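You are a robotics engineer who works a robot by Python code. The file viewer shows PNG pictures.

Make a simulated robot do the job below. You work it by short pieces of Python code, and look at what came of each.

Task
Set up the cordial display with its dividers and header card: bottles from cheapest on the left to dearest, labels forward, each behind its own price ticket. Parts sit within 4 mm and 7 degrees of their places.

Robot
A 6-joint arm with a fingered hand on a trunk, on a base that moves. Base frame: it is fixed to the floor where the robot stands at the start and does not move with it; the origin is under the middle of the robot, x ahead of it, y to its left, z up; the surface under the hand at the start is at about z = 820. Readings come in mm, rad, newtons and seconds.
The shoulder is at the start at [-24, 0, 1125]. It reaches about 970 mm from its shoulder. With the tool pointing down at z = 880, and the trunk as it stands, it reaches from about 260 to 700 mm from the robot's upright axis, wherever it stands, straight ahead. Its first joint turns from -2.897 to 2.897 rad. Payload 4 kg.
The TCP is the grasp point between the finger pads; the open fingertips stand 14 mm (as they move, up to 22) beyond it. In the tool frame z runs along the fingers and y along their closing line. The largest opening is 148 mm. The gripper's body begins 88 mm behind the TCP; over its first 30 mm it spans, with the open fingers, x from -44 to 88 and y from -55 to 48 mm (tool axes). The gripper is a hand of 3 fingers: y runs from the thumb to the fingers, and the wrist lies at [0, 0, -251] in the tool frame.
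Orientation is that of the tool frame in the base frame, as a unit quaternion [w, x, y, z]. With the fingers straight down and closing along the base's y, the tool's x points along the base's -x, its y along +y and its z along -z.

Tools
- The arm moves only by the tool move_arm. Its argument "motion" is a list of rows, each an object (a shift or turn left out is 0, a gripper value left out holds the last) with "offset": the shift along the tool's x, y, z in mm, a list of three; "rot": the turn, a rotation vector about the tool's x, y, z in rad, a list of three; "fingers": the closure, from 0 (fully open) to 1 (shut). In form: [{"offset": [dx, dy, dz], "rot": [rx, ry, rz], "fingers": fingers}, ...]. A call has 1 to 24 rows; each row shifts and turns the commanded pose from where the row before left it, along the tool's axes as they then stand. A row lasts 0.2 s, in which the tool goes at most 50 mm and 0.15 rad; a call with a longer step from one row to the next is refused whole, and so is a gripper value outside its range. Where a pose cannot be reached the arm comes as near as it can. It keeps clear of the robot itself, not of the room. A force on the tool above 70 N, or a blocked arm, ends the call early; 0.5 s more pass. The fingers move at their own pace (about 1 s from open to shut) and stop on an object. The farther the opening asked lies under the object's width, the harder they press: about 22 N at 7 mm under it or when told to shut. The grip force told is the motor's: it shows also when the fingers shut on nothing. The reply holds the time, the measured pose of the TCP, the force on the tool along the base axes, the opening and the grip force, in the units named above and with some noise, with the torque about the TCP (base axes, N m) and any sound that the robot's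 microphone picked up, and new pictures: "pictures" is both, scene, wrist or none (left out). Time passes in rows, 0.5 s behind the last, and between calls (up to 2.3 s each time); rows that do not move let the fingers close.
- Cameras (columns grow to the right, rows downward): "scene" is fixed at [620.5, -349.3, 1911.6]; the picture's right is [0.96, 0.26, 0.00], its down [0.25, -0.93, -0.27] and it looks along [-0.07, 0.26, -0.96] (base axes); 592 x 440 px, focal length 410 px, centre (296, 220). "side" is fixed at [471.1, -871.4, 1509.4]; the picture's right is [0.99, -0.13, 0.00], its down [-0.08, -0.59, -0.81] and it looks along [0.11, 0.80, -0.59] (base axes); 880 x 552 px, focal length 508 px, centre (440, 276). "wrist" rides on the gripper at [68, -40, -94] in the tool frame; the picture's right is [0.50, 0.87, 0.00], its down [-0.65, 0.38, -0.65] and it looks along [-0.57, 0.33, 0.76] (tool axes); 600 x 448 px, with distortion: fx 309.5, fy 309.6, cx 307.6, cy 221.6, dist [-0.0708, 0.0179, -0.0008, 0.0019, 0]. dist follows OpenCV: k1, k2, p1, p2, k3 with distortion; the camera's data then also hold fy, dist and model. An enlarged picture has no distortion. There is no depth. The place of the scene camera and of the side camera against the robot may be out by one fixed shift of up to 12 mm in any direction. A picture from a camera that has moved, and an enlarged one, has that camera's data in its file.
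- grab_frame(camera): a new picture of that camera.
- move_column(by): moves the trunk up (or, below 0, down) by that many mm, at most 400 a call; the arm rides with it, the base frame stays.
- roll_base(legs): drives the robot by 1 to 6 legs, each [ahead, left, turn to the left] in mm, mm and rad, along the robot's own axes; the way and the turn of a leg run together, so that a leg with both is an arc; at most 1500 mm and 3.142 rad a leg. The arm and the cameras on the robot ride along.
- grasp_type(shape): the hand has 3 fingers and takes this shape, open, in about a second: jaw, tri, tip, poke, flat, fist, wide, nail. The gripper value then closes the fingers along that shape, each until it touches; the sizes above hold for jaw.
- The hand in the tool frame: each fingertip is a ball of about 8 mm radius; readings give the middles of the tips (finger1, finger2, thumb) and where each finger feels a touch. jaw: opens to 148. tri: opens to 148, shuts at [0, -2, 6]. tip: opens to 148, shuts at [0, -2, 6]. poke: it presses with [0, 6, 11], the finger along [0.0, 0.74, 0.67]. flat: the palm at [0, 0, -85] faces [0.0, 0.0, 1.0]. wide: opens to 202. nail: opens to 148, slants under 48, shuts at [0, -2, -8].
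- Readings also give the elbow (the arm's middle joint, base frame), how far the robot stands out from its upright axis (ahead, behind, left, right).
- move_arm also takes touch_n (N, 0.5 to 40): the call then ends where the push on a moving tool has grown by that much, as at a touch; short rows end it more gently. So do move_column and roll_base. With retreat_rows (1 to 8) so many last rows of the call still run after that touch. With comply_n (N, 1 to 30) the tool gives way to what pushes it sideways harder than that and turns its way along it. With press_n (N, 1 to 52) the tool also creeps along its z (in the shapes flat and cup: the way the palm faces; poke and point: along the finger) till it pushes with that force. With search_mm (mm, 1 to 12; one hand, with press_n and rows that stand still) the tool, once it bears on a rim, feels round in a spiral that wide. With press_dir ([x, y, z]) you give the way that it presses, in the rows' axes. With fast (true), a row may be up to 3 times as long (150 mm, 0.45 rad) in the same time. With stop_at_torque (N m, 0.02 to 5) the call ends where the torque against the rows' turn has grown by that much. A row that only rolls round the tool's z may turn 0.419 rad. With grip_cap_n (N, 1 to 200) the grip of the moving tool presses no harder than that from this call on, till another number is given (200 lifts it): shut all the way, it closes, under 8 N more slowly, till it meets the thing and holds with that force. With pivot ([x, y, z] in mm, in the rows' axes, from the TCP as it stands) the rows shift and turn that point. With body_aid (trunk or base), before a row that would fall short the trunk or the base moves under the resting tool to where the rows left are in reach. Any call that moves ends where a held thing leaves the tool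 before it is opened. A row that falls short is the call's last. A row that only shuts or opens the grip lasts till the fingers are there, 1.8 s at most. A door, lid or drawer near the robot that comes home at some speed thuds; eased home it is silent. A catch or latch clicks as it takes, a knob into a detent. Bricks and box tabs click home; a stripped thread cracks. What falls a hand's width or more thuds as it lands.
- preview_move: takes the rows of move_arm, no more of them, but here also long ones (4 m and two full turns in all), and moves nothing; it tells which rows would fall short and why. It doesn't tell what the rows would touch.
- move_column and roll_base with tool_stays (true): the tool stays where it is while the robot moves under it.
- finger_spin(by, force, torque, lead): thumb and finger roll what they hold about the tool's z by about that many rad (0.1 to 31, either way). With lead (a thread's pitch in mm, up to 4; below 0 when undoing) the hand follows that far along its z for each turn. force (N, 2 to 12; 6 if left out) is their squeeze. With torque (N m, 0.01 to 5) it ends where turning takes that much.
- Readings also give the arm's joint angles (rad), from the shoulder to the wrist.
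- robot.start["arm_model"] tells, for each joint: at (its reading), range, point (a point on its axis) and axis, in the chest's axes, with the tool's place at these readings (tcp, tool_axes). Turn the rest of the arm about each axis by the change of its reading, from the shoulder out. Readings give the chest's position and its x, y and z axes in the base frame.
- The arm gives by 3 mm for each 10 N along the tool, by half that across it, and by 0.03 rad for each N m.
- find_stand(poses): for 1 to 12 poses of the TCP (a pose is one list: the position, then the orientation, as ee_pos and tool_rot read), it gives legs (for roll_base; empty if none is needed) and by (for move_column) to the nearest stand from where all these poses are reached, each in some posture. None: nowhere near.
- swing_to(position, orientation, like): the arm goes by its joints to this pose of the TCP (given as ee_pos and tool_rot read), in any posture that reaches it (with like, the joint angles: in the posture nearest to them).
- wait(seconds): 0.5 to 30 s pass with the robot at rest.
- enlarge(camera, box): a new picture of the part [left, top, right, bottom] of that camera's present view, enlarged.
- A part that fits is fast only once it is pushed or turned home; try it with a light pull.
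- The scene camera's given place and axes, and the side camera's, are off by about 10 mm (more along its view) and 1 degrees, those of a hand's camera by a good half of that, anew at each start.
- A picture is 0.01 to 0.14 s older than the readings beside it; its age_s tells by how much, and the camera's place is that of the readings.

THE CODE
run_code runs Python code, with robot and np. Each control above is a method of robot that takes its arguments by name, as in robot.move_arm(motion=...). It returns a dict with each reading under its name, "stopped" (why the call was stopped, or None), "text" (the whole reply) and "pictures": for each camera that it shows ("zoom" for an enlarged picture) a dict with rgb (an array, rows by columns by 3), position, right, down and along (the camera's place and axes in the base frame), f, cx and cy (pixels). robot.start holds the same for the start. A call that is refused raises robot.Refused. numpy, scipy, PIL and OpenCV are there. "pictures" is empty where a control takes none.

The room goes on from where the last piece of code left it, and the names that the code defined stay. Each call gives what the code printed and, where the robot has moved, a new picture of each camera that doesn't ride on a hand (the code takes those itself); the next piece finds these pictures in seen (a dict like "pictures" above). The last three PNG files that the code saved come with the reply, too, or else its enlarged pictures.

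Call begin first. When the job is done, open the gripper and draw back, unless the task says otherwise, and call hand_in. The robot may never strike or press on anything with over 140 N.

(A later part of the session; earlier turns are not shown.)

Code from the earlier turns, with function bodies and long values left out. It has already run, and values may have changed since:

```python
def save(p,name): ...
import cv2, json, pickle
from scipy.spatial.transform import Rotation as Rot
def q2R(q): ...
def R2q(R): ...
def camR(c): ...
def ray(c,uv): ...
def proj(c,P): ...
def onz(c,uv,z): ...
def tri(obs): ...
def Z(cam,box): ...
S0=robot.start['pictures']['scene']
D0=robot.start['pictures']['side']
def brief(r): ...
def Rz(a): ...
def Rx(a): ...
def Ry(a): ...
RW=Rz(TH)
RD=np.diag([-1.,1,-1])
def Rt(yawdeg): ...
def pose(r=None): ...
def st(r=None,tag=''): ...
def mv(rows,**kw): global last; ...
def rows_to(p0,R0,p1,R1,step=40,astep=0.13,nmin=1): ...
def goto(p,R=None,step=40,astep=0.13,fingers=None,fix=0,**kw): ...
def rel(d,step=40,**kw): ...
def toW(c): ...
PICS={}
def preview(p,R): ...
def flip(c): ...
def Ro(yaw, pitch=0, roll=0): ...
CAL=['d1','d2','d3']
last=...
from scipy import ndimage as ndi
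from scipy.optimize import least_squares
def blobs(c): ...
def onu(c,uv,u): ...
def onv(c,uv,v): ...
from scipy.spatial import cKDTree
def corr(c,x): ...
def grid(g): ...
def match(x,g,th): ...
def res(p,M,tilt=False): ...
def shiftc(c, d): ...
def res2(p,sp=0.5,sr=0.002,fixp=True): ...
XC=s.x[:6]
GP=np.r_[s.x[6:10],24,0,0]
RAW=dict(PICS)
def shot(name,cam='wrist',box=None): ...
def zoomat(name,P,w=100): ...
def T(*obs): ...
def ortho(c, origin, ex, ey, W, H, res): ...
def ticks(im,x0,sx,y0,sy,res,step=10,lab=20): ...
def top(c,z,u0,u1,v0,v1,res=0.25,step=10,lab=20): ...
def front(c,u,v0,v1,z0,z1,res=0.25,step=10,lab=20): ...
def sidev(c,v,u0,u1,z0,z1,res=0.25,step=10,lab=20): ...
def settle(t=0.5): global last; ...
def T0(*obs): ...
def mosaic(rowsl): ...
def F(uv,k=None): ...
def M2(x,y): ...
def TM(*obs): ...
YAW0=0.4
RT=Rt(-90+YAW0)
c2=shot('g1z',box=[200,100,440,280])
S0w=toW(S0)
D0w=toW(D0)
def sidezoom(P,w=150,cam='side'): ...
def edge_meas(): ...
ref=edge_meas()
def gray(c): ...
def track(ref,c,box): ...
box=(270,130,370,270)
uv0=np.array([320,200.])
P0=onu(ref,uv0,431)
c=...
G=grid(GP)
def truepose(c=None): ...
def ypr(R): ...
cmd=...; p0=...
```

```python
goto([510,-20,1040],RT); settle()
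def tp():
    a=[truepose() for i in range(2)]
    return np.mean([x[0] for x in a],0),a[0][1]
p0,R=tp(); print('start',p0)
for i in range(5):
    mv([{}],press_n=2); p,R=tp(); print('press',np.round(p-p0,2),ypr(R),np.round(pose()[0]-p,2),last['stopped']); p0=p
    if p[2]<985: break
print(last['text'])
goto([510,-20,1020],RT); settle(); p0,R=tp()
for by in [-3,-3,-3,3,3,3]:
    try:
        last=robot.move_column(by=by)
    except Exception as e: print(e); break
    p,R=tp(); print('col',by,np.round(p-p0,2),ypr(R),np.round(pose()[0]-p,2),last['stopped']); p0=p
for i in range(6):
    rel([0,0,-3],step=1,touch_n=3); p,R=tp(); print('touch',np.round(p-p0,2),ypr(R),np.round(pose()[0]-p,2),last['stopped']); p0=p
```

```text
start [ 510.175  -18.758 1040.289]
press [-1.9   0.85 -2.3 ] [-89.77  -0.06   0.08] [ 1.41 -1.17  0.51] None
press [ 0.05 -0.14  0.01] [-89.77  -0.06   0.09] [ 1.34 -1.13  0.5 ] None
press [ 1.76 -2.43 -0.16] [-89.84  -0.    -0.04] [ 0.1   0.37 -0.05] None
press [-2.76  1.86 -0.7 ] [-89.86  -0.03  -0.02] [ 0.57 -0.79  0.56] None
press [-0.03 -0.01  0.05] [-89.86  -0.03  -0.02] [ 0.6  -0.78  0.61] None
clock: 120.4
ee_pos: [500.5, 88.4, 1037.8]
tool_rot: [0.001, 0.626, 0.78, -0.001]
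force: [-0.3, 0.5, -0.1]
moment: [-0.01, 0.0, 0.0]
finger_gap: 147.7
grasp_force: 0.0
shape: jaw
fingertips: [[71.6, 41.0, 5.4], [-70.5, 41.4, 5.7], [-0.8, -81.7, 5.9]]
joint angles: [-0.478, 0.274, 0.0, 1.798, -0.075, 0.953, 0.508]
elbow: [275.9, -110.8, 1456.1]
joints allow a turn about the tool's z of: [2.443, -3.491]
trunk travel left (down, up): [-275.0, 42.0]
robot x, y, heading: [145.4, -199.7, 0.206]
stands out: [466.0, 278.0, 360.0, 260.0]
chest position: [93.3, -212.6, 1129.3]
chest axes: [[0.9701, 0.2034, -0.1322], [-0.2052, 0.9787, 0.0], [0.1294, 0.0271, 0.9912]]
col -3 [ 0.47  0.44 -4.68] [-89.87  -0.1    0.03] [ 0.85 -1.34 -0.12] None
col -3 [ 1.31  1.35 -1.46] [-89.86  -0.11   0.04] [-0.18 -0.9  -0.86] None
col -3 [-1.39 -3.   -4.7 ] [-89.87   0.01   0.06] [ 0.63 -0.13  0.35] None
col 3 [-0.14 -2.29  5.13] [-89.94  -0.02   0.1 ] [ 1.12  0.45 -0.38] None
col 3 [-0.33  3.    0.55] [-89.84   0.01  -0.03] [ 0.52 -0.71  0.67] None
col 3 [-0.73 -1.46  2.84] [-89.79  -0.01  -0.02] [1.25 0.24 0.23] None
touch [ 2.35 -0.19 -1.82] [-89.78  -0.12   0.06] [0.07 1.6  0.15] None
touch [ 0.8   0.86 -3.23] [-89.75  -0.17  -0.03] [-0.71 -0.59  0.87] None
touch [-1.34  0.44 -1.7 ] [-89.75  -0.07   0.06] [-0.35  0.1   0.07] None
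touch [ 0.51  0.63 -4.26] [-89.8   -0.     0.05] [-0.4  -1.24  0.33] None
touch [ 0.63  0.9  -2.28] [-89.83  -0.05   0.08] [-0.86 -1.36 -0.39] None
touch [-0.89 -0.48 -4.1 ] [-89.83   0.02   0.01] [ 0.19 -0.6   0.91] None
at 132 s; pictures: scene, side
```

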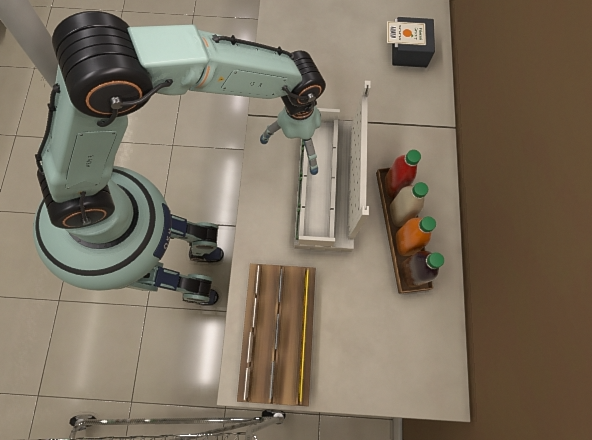

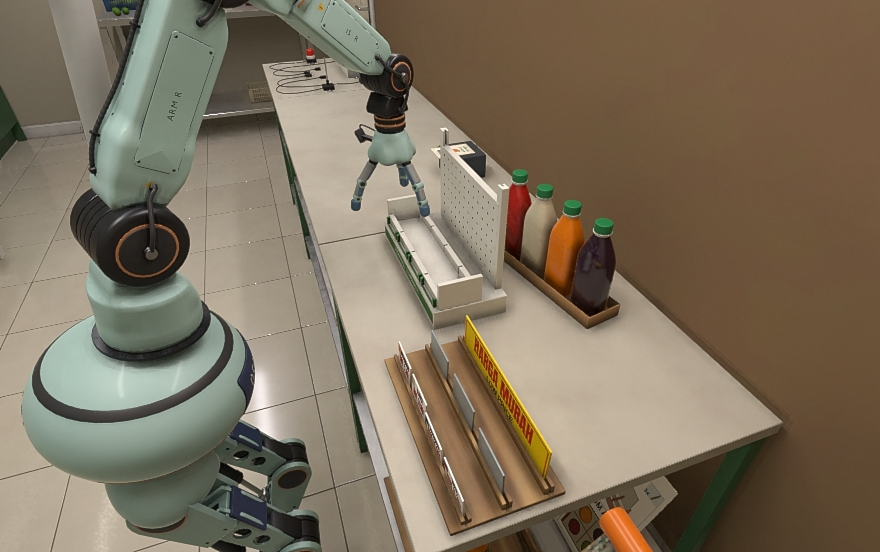

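```python
class C_: pass
C=C_()
def creset():
    C.p,C.R=pose(); C.vp=1.2; C.vr=0.04
    if not hasattr(C,'f'): C.f=0
creset()
def force(r=None):
    r=r or last
    return RW.T@np.array(r.get('mean force',r['force']),float)
def mv(rows,**kw):
    global last
    p,R=C.p.copy(),C.R.copy(); moved=False
    for row in rows:
        o=np.array(row.get('offset',[0,0,0]),float); p=p+R@o; R=R@Rot.from_rotvec(row.get('rot',[0,0,0])).as_matrix()
    dist=np.linalg.norm(p-C.p); ang=np.linalg.norm(Rot.from_matrix(C.R.T@R).as_rotvec())
    last=robot.move_arm(motion=rows,**kw)
    pm,Rm=pose()
    if last['stopped'] or 'press_n' in kw or 'comply_n' in kw or np.linalg.norm(pm-p)>8:
        if not last['stopped'] and 'press_n' not in kw and 'comply_n' not in kw: print('!! far from command',np.round(pm-p,1))
        C.p=pm; C.vp=1.2
        if np.linalg.norm(Rot.from_matrix(R.T@Rm).as_rotvec())<0.012 and ang<0.005: C.R=R
        else: C.R=Rm; C.vr=0.04
        return last
    C.p,C.R=p,R
    Fh=force()
    if dist>1.5 and np.linalg.norm(Fh-getattr(C,'F0',0))<2.5:
        C.vp+=(dist*0.002)**2+0.003; K=C.vp/(C.vp+1.2); C.p=p+K*(pm-p); C.vp*=1-K
        C.vr+=0.0003; K=C.vr/(C.vr+0.04); C.R=R@Rot.from_rotvec(K*Rot.from_matrix(R.T@Rm).as_rotvec()).as_matrix(); C.vr*=1-K
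    return last
def goto(p,R=None,step=40,astep=0.13,fingers=None,nmin=1,**kw):
    p=np.array(p,float); R=C.R if R is None else R
    rows=rows_to(C.p,C.R,p,R,step,astep,nmin)
    if fingers is not None: rows[0]['fingers']=fingers
    for i in range(0,len(rows),24):
        r=mv(rows[i:i+24],**kw)
        if r['stopped']: print('STOPPED',r['stopped']); return r
    return r
def rel(d,step=40,**kw): return goto(C.p+np.array(d,float),C.R,step,**kw)
def grip(f,n=1,**kw): return mv([{"fingers":f}]+[{}]*(n-1),**kw)
def st(r=None,tag=''):
    r=r or last
    p,R=pose(r)
    print(tag,'p',np.round(p,1),'cmd',np.round(C.p,1),'ypr',np.round(ypr(C.R),1),'F',np.round(force(r),1),'M',np.round(RW.T@np.array(r['moment']),2),'gap',r['finger_gap'],'g',r['grasp_force'],('STOP '+str(r['stopped'])) if r['stopped'] else '')
    for l in r['text'].split('\n'):
        if any(k in l.lower() for k in ['sound','heard','click','thud','short','micro']): print('   ',l)
goto([470,-150,1020],RT); goto([450,-330,1000],RT,fingers=0.75); goto([433,-438,950],RT); goto([433,-438,920],RT); goto([433,-438,900],RT); st()
goto([433,-438,885],RT,step=8); goto([433,-438,868.5],RT,step=8); st()
grip(0.85); grip(1.0,3); st(); print(last['text'])
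c=shot('g1'); c2=shot('g1z',box=[200,100,440,280])
save(mosaic([[flip(c),flip(c2)]]),'a.png')
save(sidezoom([430,-438,895]),'b.png')
```

```text
p [ 432.5 -439.9  899.7] cmd [ 432.9 -438.4  899.9] ypr [-89.6   0.   -0. ] F [-0.9 -0.1  0.2] M [-0.01  0.03  0.01] gap 37.3 g 0.0 
 p [ 432.9 -438.1  867.7] cmd [ 433.  -438.   868.4] ypr [-89.6   0.   -0. ] F [ 0.8 -0.1 -0.2] M [ 0.01 -0.   -0.02] gap 37.3 g 0.1 
 p [ 432.8 -437.2  868.7] cmd [ 433.  -438.   868.4] ypr [-89.6   0.   -0. ] F [-0.3 -0.2  0.2] M [-0.03  0.03  0.  ] gap 2.4 g 21.9 
clock: 141.3
ee_pos: [515.4, -335.8, 868.7]
tool_rot: [0.0, 0.627, 0.779, 0.0]
force: [-0.9, -0.1, 0.2]
mean force: [-0.28, -0.28, 0.19]
moment: [-0.03, 0.02, 0.0]
finger_gap: 2.4
grasp_force: 21.9
shape: jaw
fingertips: [[5.0, 3.3, 5.0], [-5.5, 4.5, 5.9], [0.1, -8.4, 5.0]]
touch: [-, -, [-0.2, -4.2, 5.1]]
joint angles: [0.527, 0.463, 0.0, 2.135, 0.159, 0.433, -0.679]
elbow: [352.0, -262.7, 1415.7]
joints allow a turn about the tool's z of: [3.665, -2.269]
trunk travel left (down, up): [-275.0, 42.0]
robot x, y, heading: [145.4, -199.7, 0.206]
stands out: [394.0, 278.0, 360.0, 266.0]
chest position: [92.2, -212.4, 1128.3]
chest axes: [[0.9701, 0.2034, -0.1328], [-0.2052, 0.9787, 0.0], [0.13, 0.0272, 0.9911]]
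at 141 s; pictures: scene, side, a.png, b.png
```

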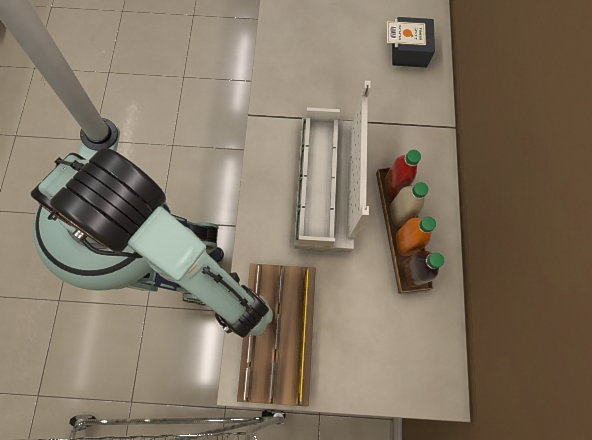

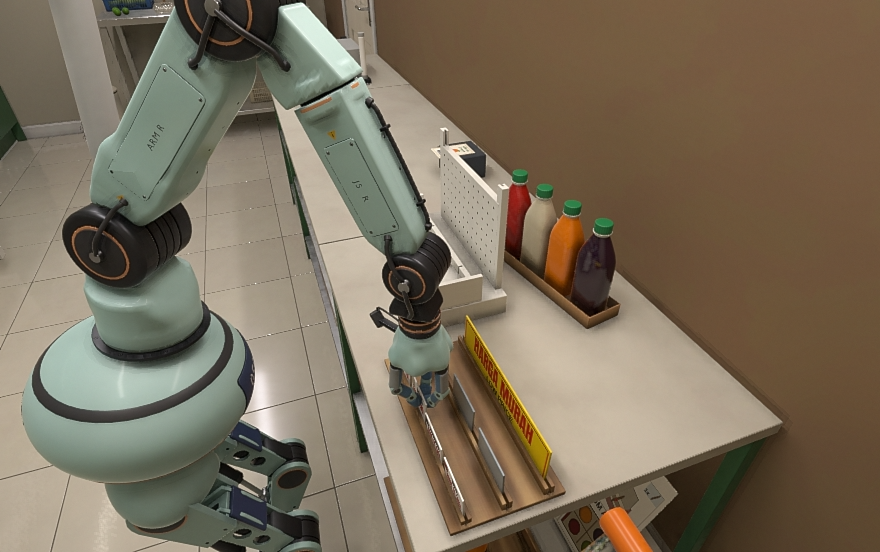

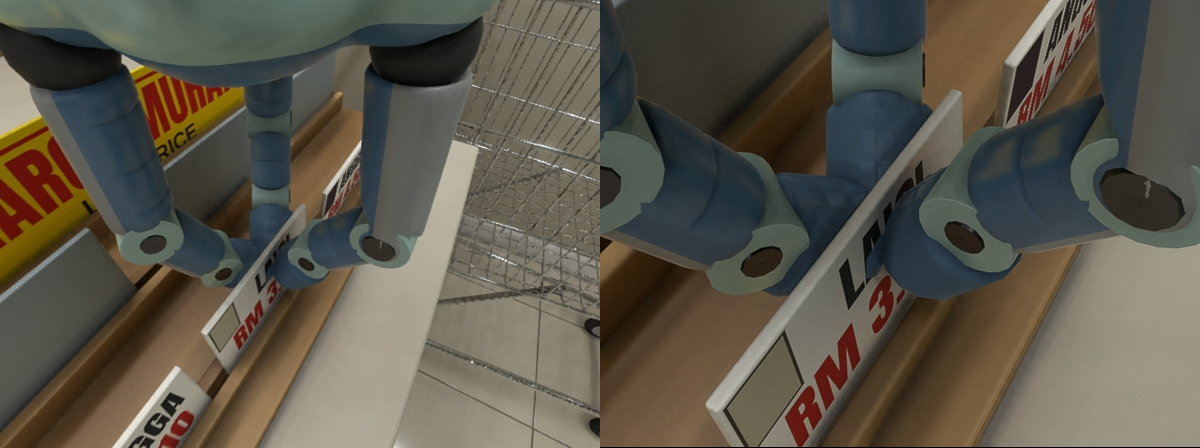

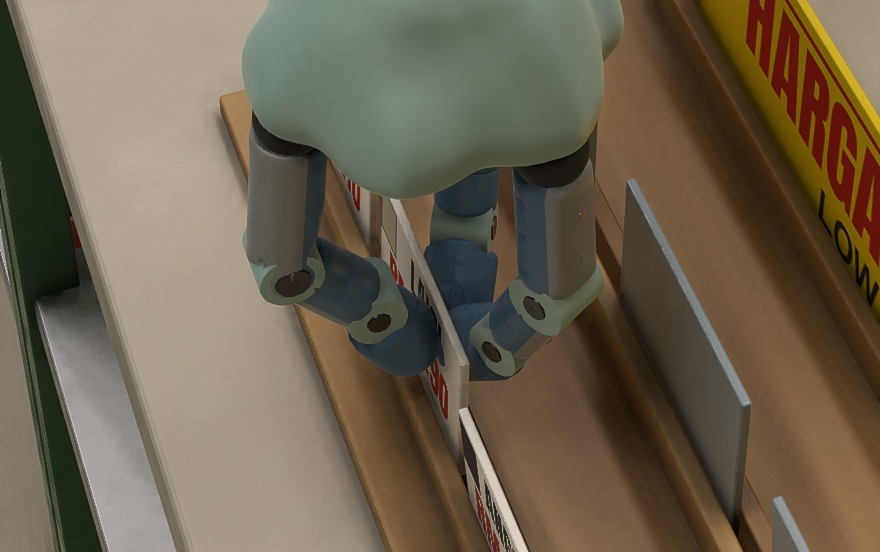

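```python
rel([0,0,16],step=4); st(); 
rel([0,0,50],step=15); st(); settle(); print(last['fingertips'], [l for l in last['text'].split('\n') if 'touch' in l])
c=shot('h1'); c2=shot('h1z',box=[250,30,450,260])
save(mosaic([[flip(c),flip(c2)]]),'a.png')
save(sidezoom(C.p+[0,0,-10]),'b.png')
```

```text
p [ 432.5 -437.2  885.4] cmd [ 432.9 -437.9  884.5] ypr [-89.6  -0.   -0. ] F [-0.4 -0.8  0.4] M [ 0.04 -0.01  0.02] gap 2.4 g 22.2 
 p [ 433.5 -436.2  936.8] cmd [ 433.  -437.7  934.8] ypr [-89.6  -0.   -0. ] F [-0.1  0.2  0.6] M [ 0.01 -0.02  0.03] gap 2.4 g 21.8 
[[5.0, 3.3, 5.0], [-5.5, 4.5, 5.9], [0.1, -8.4, 5.0]] ['touch: [-, -, [0.2, -4.2, 5.0]]']
at 144 s; pictures: scene, side, a.png, b.png
```

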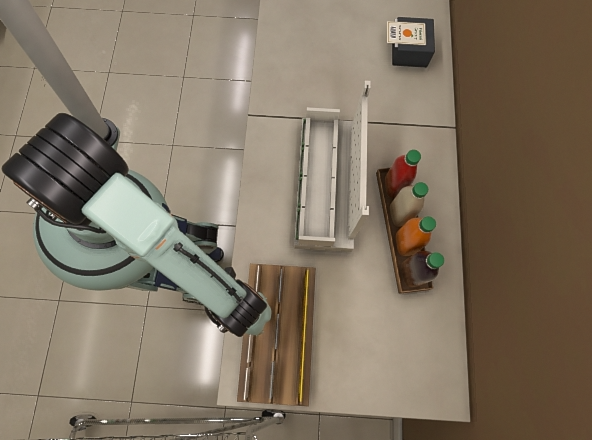

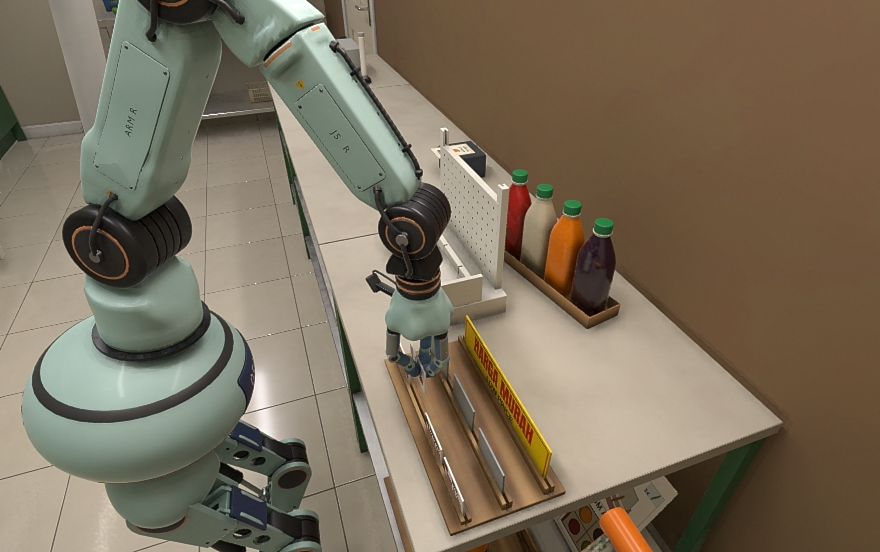

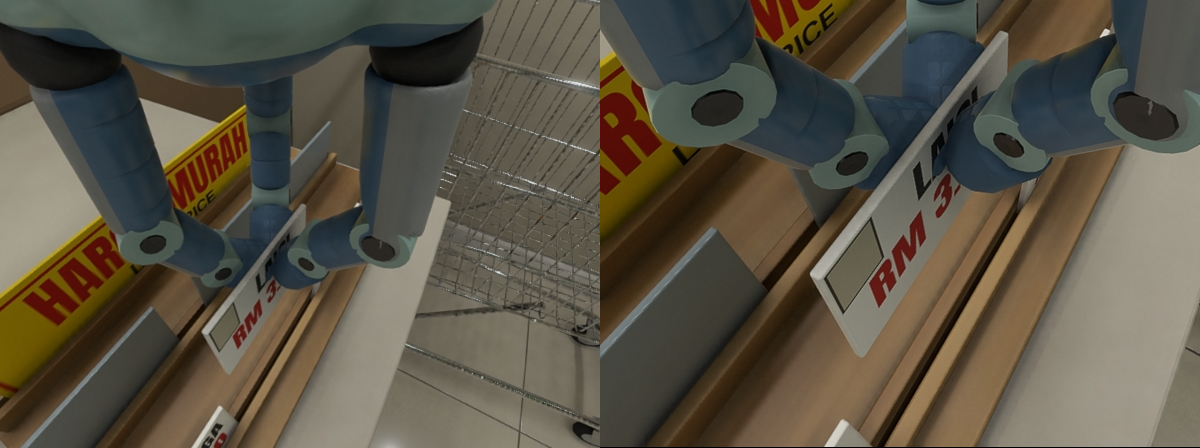

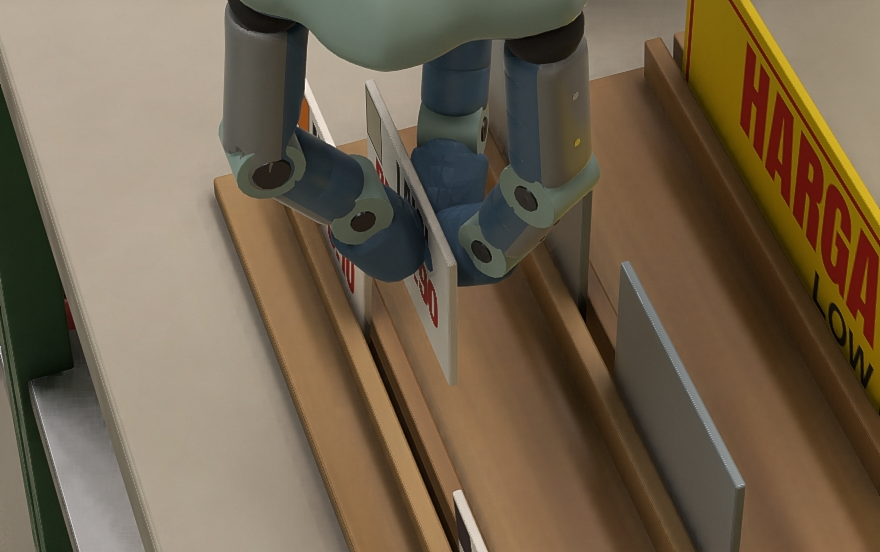

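```python
ps=[];Rs=[]
for k in ['p1','p2','p3','p4','q1','q2','q3','q4','g1','h1']:
    c=PICS[k]; p,R=c['tool']; ps.append(R.T@(c['position']-p)); Rs.append(R.T@camR(c))
CP=np.mean(ps,0); CR=Rot.from_matrix(np.array(Rs)).mean().as_matrix(); print(CP,np.std(ps,0))
def incam(c,p=np.zeros(3),R=np.eye(3)):
    c2=dict(c); c2['position']=p+R@CP; c2['right'],c2['down'],c2['along']=(R@CR).T; c2['tool']=(p,R); return c2
def unflip(c,uv): return (c['rgb'].shape[1]-1-uv[0],c['rgb'].shape[0]-1-uv[1])
# plate frame: origin at middle of the bottom edge; x along length, y thickness, z down (like tool axes)
def corner(dim,name):
    L,H,t=dim
    return np.array([L/2 if 'N' in name else -L/2, -t/2 if 'f' in name else t/2, -H if 'T' in name else 0])
def fitplate(obs,dim,x0,sp=(2,1,1),sr=(4,2,2),sig=1.5,verbose=True):
    def f(x):
        R=Rot.from_rotvec(x[3:]).as_matrix(); out=[]
        for k,name,uv in obs:
            c=incam(PICS[k]); out.append((proj(c,x[:3]+R@corner(dim,name))[0]-unflip(c,uv))/sig)
        out.append((x[:3]-x0[:3])/np.array(sp)); out.append((x[3:]-x0[3:])/np.radians(sr))
        return np.concatenate(out)
    s=least_squares(f,np.array(x0,float)); sd=np.sqrt(np.diag(np.linalg.inv(s.jac.T@s.jac)))
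    if verbose: print('pos',s.x[:3].round(2),'rot',np.degrees(s.x[3:]).round(2),'sd',sd[:3].round(2),np.degrees(sd[3:]).round(2),'res',(s.fun[:-6]*sig).round(1))
    return s.x[:3],Rot.from_rotvec(s.x[3:]).as_matrix()
TK=(69.3,43,2.4)
obs=[('h1z','NTf',(223,279)),('h1z','NTb',(211,271)),('h1z','NBf',(262,357)),('h1z','FTf',(408,35)),('h1z','FTb',(399,31))]
HP=fitplate(obs,TK,np.array([11.5,-4,39.5,0,0,0]),sp=(2,3,1.2),sr=(5,1,1))
def drawplate(c,p,R,dim,col=(255,0,255),scale=2):
    im=cv2.resize(c['rgb'],None,fx=scale,fy=scale,interpolation=cv2.INTER_CUBIC)
    for a,b in [('NTf','FTf'),('NTb','FTb'),('NTf','NBf'),('NTb','NBb'),('NBf','FBf'),('FTf','FBf'),('NTf','NTb'),('FTf','FTb'),('NBf','NBb')]:
        P=np.linspace(p+R@corner(dim,a),p+R@corner(dim,b),8); uv=(proj(c,P)+0.5)*scale-0.5
        cv2.polylines(im,[np.round(uv*16).astype(np.int32)],False,col,1,cv2.LINE_AA,4)
    return im
save(flip(drawplate(incam(PICS['h1z']),*HP,TK)),'a.png')
```

```text
[  65.077  -46.77  -104.658] [0.747 0.672 0.884]
pos [11.29 -1.82 38.59] rot [ 0.95  1.06 -0.48] sd [0.35 0.41 0.52] [0.56 0.38 0.31] res [ 0.9  0.5 -0.4 -0.9 -0.5  0.7  0.1  0.1 -0.2 -0.6]
at 144 s; pictures: a.png
```

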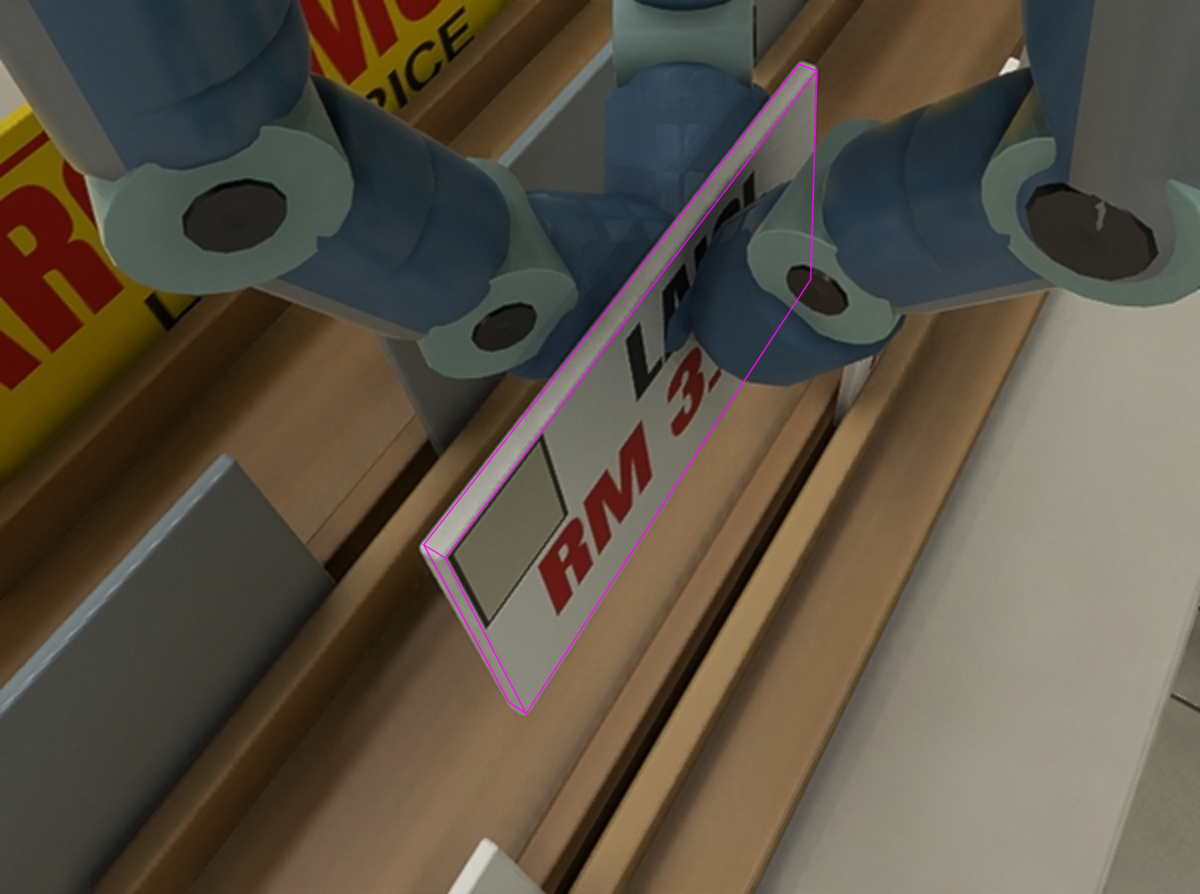

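```python
ps=[];Rs=[]
for k in ['p1','p2','p3','p4','q1','q2','q3','q4','g1','h1','r1','r2','r3','r4','r5']+CAL:
    c=corr(RAW[k],XC) if k in RAW else PICS[k]
    p,R=c['tool']; ps.append(R.T@(c['position']-p)); Rs.append(R.T@camR(c))
CP=np.mean(ps,0); CR=Rot.from_matrix(np.array(Rs)).mean().as_matrix(); print(CP,np.std(ps,0))
HP=fitplate(obs,TK,np.array([11.5,-4,39.5,0,0,0]),sp=(2,3,1.2),sr=(5,1,0.5))
DY=0.35
def uwall(v): return 527.2-np.radians(DY)*(v+35)
SLOTV=[69.9,-17.4,-104.7,-192.0]
def toolfor(Pw,Rw,ref,HP):
    # put plate point ref (plate frame) at Pw with plate orientation Rw
    R=Rw@HP[1].T
    return np.array(Pw,float)-R@(HP[0]+HP[1]@ref),R
def put(Pw,Rw,ref,**kw):
    p,R=toolfor(Pw,Rw,ref,HP); return goto(p,R,**kw)
def RTK(tilt=0,lean=0): return Rz(np.radians(DY))@Ry(np.radians(lean))@Rx(np.radians(-tilt))@Rt(-90)  # tilt>0: left(+v) corner low; lean>0: top goes back
print(RTK(6)@corner(TK,'NBb'))
ref=corner(TK,'NBb')
goto([440,-400,1000])
vL=SLOTV[0]+35.5
goto([480,-200,1000]); 
put([uwall(vL)-3.5,vL-9,940],RTK(6),ref); 
put([uwall(vL)-3.5,vL-9,910],RTK(6),ref); 
put([uwall(vL)-3.5,vL-9,893],RTK(6),ref,step=8); st()
def look(name,box=[250,30,450,260],side=None):
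    c=shot(name); c2=shot(name+'z',box=box)
    s=sidezoom(C.p+[0,0,-25] if side is None else side)
    save(mosaic([[flip(c),flip(c2)],[s['rgb']]]),'a.png')
look('i1',box=[270,30,430,150])
```

```text
[  64.799  -46.852 -104.99 ] [0.858 0.627 0.87 ]
pos [10.96 -1.91 38.38] rot [ 1.02  0.99 -0.36] sd [0.34 0.41 0.51] [0.55 0.37 0.28] res [ 1.1  0.6 -0.3 -0.9 -0.7  1.  -0.1 -0.1 -0.4 -0.8]
[ 0.989 34.467 -3.622]
 p [522.1  55.  937.2] cmd [522.9  55.6 936.3] ypr [-90.  -1.  -7.] F [ 0.   0.  -1.3] M [-0.02  0.    0.02] gap 2.6 g 22.3
at 150 s; pictures: scene, side, a.png
```

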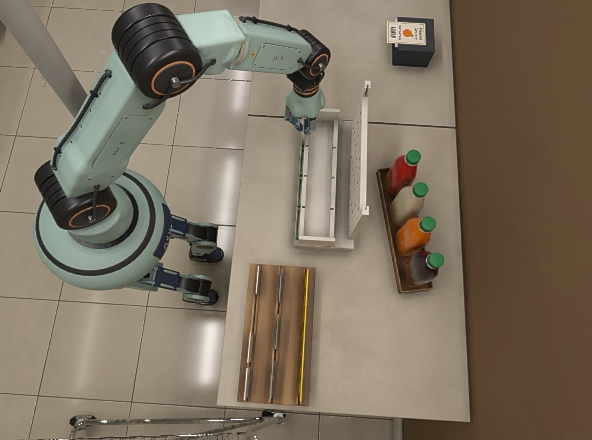

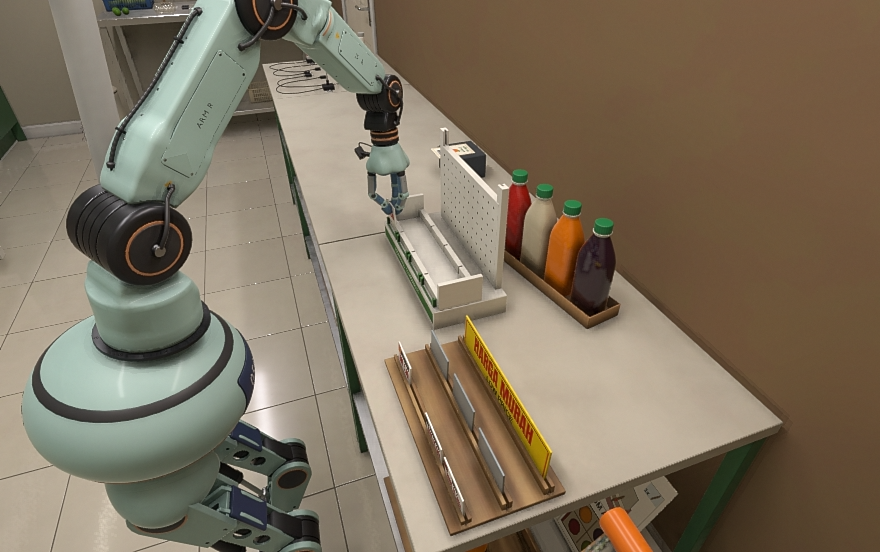

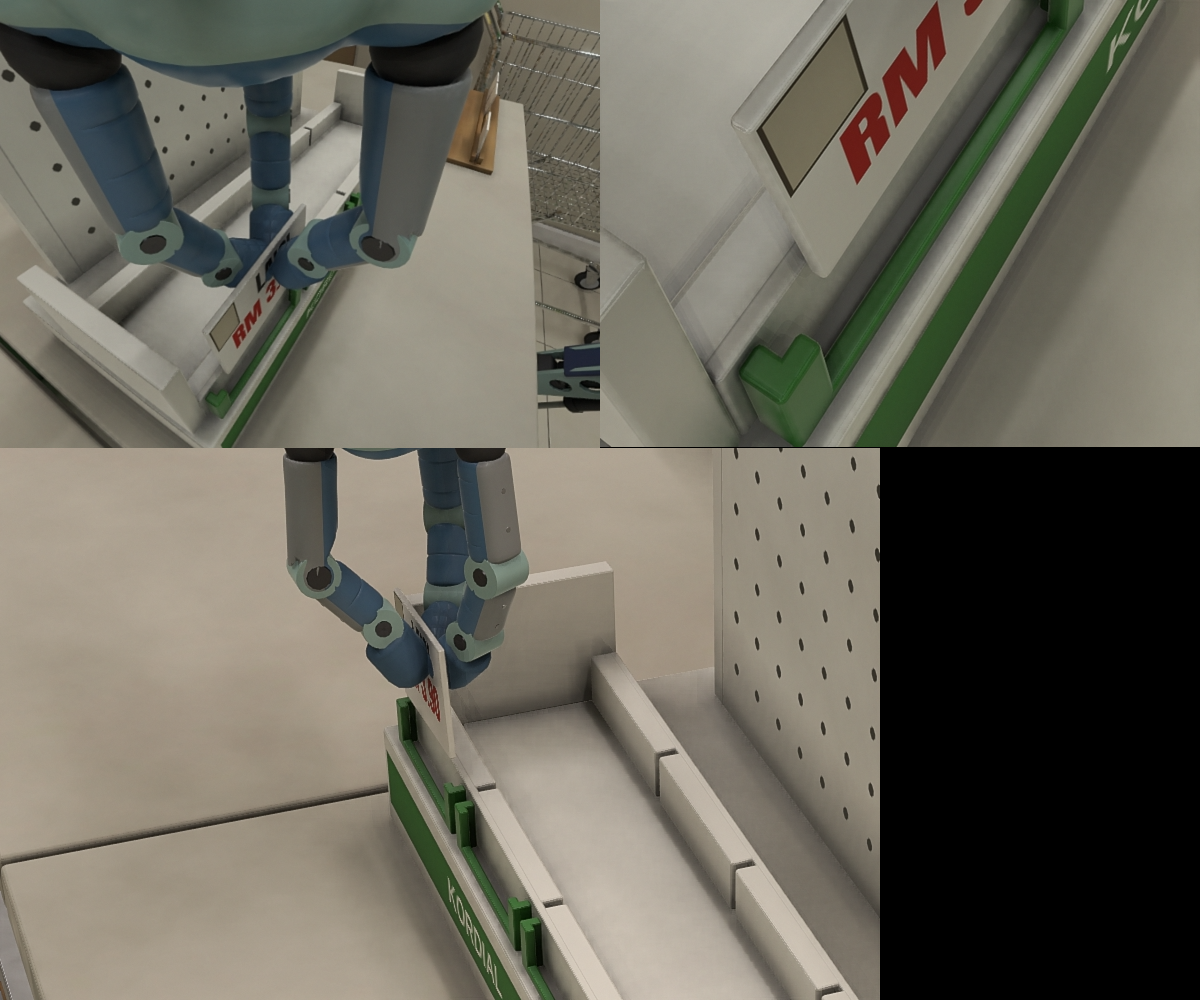

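```python
c=PICS['i1z']; print('post inner corner seen',onz(c,unflip(c,(181,360)),885),'model',uwall(vL)-3.8,vL)
def where(ref,use='meas'):
    p,R=pose(); R=C.R
    return np.round(p+R@(HP[0]+HP[1]@ref),1)
def avgF(n=3): 
    mv([{}]*n); return np.round(force(),1)
print('F0',avgF())
put([uwall(vL)-3.5,vL-9,881.5],RTK(6),ref,step=2,touch_n=2.5); print(where(ref),avgF(),last['stopped'])
for du in [-1.5,0,1.2]:
    put([uwall(vL)+du,vL-9,881.5],RTK(6),ref,step=1); print(du,where(ref),avgF())
look('i2',box=[270,30,430,150])
```

```text
post inner corner seen [522.91  104.956 885.   ] model 522.5423452055701 105.4
F0 [-0.2  0.3 -0.4]
[522.3  97.1 881.8] [ 0.  -0.2 -0.1] None
-1.5 [525.   96.4 881.5] [-0.4  0.1 -0.1]
0 [527.5  96.9 880.8] [-0.5 -0.2  0.2]
1.2 [527.1  97.5 882.9] [-1.5  0.3  0.2]
at 157 s; pictures: scene, side, a.png
```

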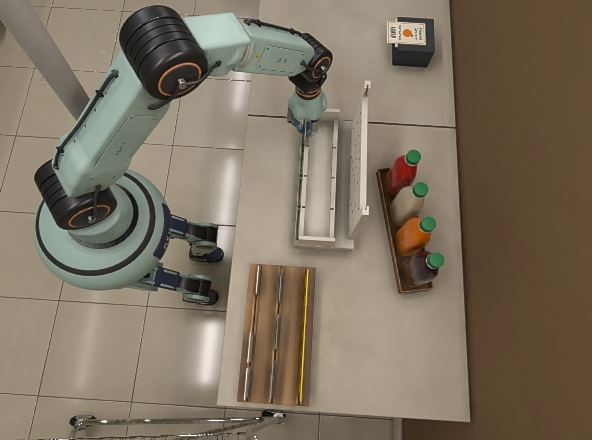

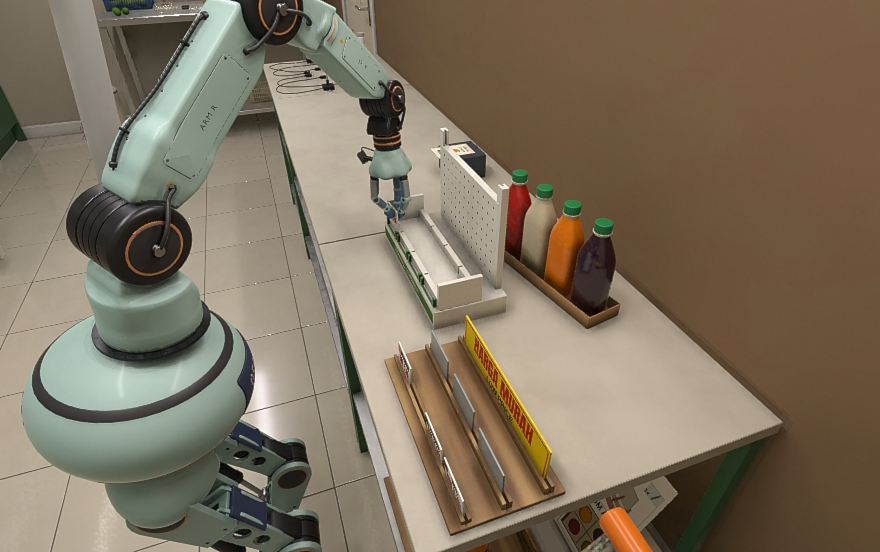

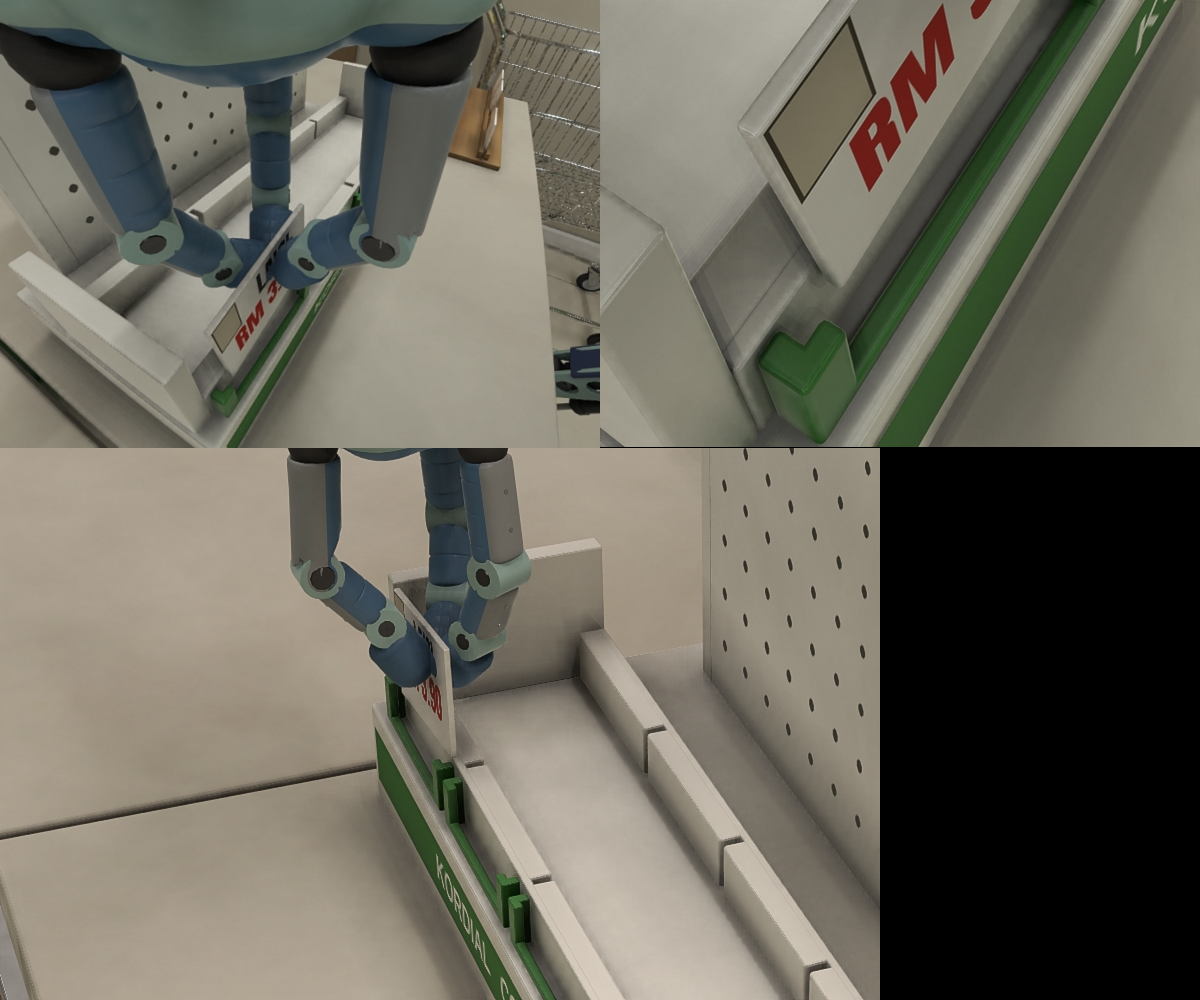

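```python
for dv in [-5,-2,0.3]:
    put([uwall(vL)+1.0,vL+dv,880.5],RTK(5.5),ref,step=1,touch_n=4); print(dv,where(ref),avgF(),last['stopped'])
look('i3',box=[270,30,430,150])
```

```text
-5 [526.4  99.8 881.4] [-0.5  0.2 -0. ] None
-2 [527.1 103.1 882.3] [-0.7  0.1 -0. ] None
0.3 [528.8 105.9 881.1] [-0.6 -1.6  0.6] None
at 162 s; pictures: scene, side, a.png
```

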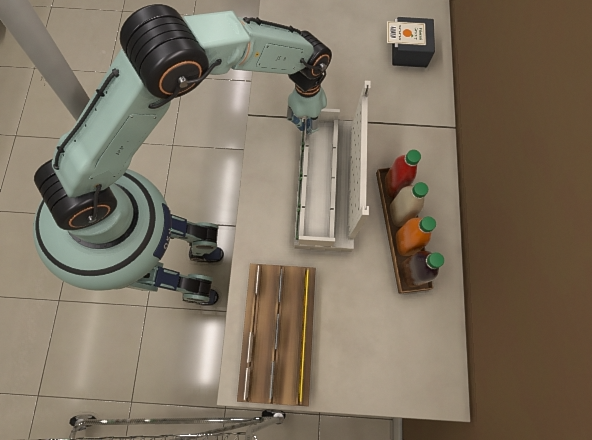

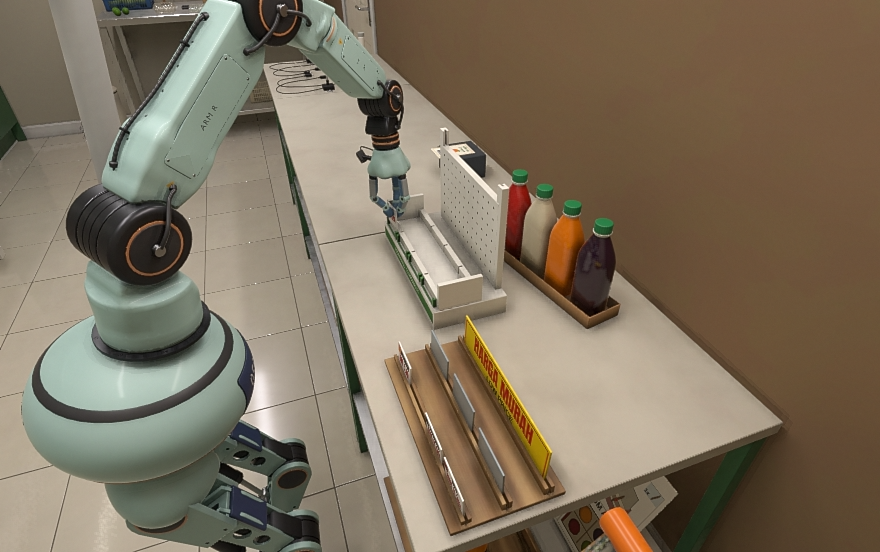

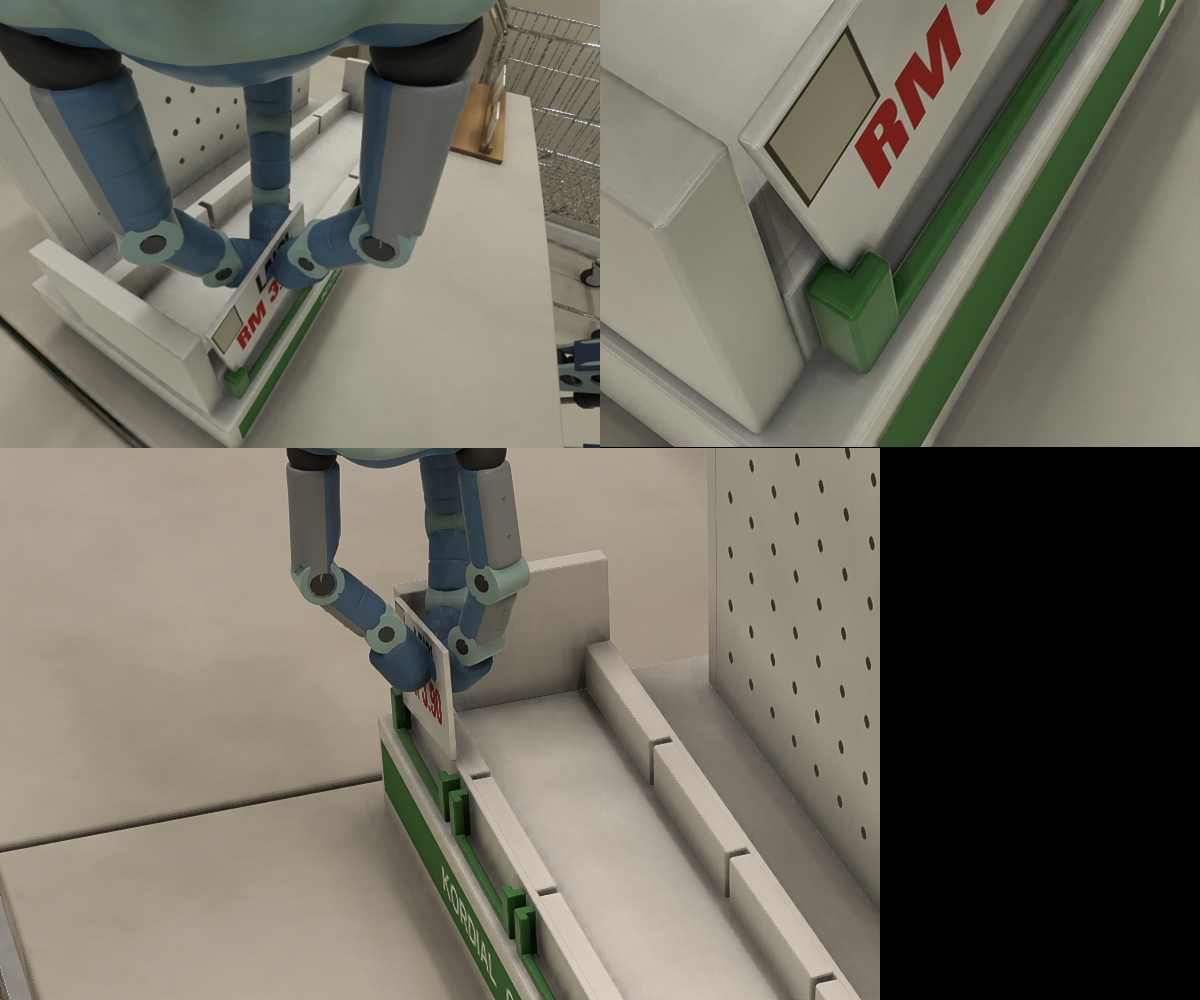

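```python
def sample(c,P,blur=1.0):
    im=cv2.GaussianBlur(c['rgb'].astype(np.float32),(0,0),blur)
    uv=proj(c,P)
    return np.stack([ndi.map_coordinates(im[...,k],[uv[:,1],uv[:,0]],order=1,mode='nearest') for k in range(3)],1)
def make_track(cref,HP,dim):
    L,H,t=dim; c=incam(cref)
    xx,zz=np.meshgrid(np.arange(-L/2+0.6,L/2-0.5,0.4),np.arange(-H+0.2,-0.5,0.5))
    Pf=np.c_[xx.ravel(),np.full(xx.size,-t/2),zz.ravel()]
    xx,yy=np.meshgrid(np.arange(-L/2+0.4,L/2-0.3,0.4),np.arange(-t/2,t/2+1.0,0.3))
    Pt=np.c_[xx.ravel(),yy.ravel(),np.full(xx.size,-H)]
    P=np.vstack([Pf,Pt]); I=sample(c,HP[0]+P@HP[1].T)
    blue=(I[:,2]>I[:,0]+6)|((I[:,1]>I[:,0]+9))
    m=cv2.dilate((((c['rgb'][...,2].astype(int)>c['rgb'][...,0].astype(int)+10))|(c['rgb'][...,1].astype(int)>c['rgb'][...,0].astype(int)+12)).astype(np.uint8),np.ones((13,13)))
    uv=np.round(proj(c,HP[0]+P@HP[1].T)).astype(int); ok=(uv[:,0]>5)&(uv[:,0]<594)&(uv[:,1]>5)&(uv[:,1]<440)
    ok[ok]&=m[uv[ok,1],uv[ok,0]]==0
    ok&=(P[:,1]<t/2)
    return dict(c=c,HP=HP,P=P[ok])
def track_plate(TR,cnew,HPg=None,verbose=True):
    c=incam(cnew); p0,R0=TR['HP']; P=TR['P']; piv=np.array([0,-2,6.])
    def pose_(x):
        Rd=Rot.from_rotvec(x[3:]).as_matrix(); return piv+Rd@(p0-piv)+x[:3],Rd@R0
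    x=np.zeros(6)
    if HPg is not None:
        Rd=HPg[1]@R0.T; x[3:]=Rot.from_matrix(Rd).as_rotvec(); x[:3]=HPg[0]-piv-Rd@(p0-piv)
    for blur in [6,3,1.2]:
        I0=sample(TR['c'],p0+P@R0.T,blur); 
        im=cv2.GaussianBlur(c['rgb'].astype(np.float32),(0,0),blur)
        A=np.c_[np.ones(len(P)),P[:,0]/30,P[:,2]/30]
        def f(x):
            p,R=pose_(x); uv=proj(c,p+P@R.T)
            I=np.stack([ndi.map_coordinates(im[...,k],[uv[:,1],uv[:,0]],order=1,mode='nearest') for k in range(3)],1)
            s0=I0.sum(1); gcoef=np.linalg.lstsq(A*s0[:,None],I.sum(1),rcond=None)[0]; g=A@gcoef
            return np.r_[((I-I0*g[:,None])/8).ravel(),x[:3]*np.array([4,12,4])]
        s=least_squares(f,x,loss='cauchy',x_scale=[1,1,1,.03,.03,.03],diff_step=None,max_nfev=25,jac=lambda x:np.stack([(f(x+e)-f(x-e))/(2*e.sum()) for e in np.diag([.05,.05,.05,.001,.001,.001])],1)); x=s.x
    if verbose: print('  in-hand change',x[:3].round(2),np.degrees(x[3:]).round(2),'err',np.median(np.abs(s.fun)).round(2))
    return pose_(x)
TR=make_track(PICS['h1z'],HP,TK); HP0=HP
BOX=[250,30,450,260]
c=shot('t',box=BOX); HP=track_plate(TR,c)
def report():
    p,R=pose(); Rw=C.R@HP[1]
    e=Rot.from_matrix(Rw@Rt(-90).T).as_rotvec()
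    print('  plate tilt %.1f lean %.1f yaw %.1f'%(-np.degrees(e[0]),np.degrees(e[1]),np.degrees(e[2])),'near',where(corner(DIM,'NBb')),'far',where(corner(DIM,'FBb')))
DIM=TK; report()
s=sidezoom([525,35,887],w=60)
save(mosaic([[flip(drawplate(incam(c),*HP,TK,scale=1)),s['rgb']]]),'a.png')
```

```text
in-hand change [-0.18  0.11  0.05] [ 1.92 -2.86 -1.33] err 0.47
  plate tilt 8.4 lean 2.0 yaw 1.5 near [526.8 103.9 878.9] far [528.8  35.4 888.9]
at 162 s; pictures: a.png
```

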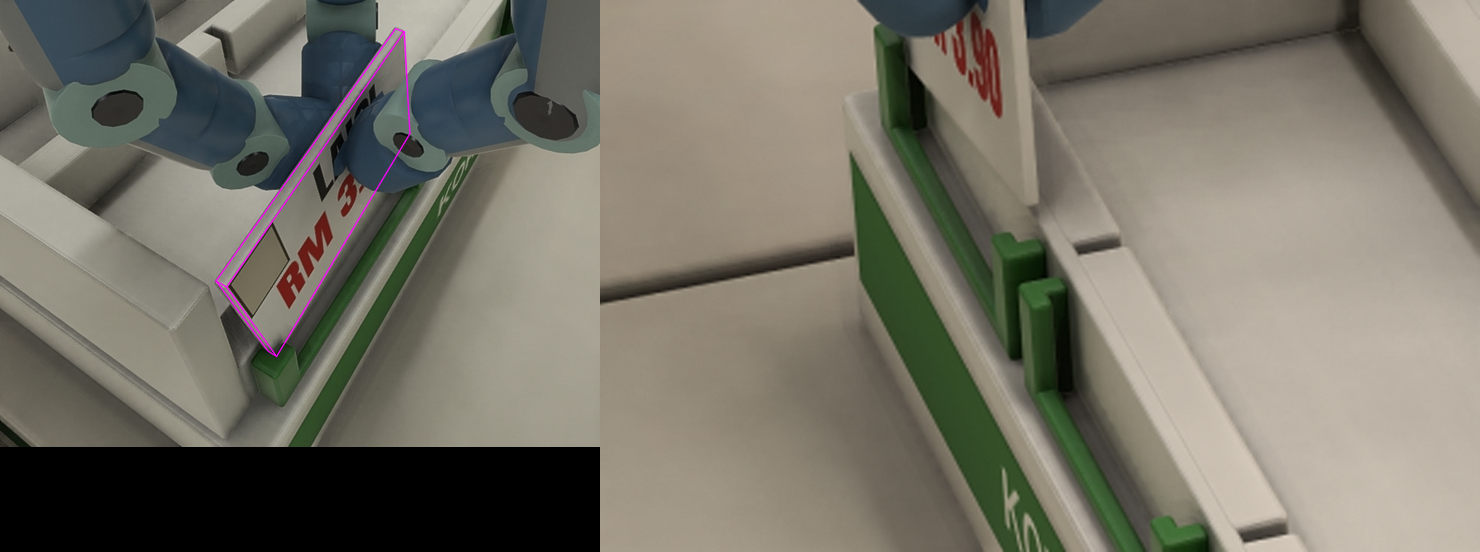

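```python
def upd():
    global HP
    c=shot('t',box=BOX); HP=track_plate(TR,c,HP); report(); return c
for tilt in [6,4,2]:
    put([uwall(vL)-0.2,vL+0.0,879],RTK(tilt),ref,step=1,astep=0.01,touch_n=4); print(tilt,avgF(),last['stopped']); c=upd()
s=sidezoom([525,35,887],w=60)
save(mosaic([[flip(drawplate(incam(c),*HP,TK,scale=1)),s['rgb']]]),'a.png')
```

```text
6 [-1.1 -2.9  0.9] None
  in-hand change [-0.23  0.13  0.05] [ 2.33 -5.09 -1.7 ] err 0.43
  plate tilt 8.2 lean 0.4 yaw 0.6 near [525.8 104.1 878.4] far [526.6  35.5 888.3]
4 [-0.6 -4.5  1.7] None
  in-hand change [-0.28  0.14 -0.09] [ 1.67 -7.17 -1.64] err 0.59
  plate tilt 6.1 lean -0.6 yaw 0.2 near [525.8 104.3 878.9] far [526.   35.4 886.2]
2 [ 0.3 -3.7  0.5] None
  in-hand change [-0.16  0.09 -0.07] [ 1.03 -9.39 -1.47] err 0.69
  plate tilt 4.2 lean -0.6 yaw 0.1 near [527.1 104.5 877.9] far [527.2  35.4 883. ]
at 170 s; pictures: scene, side, a.png
```

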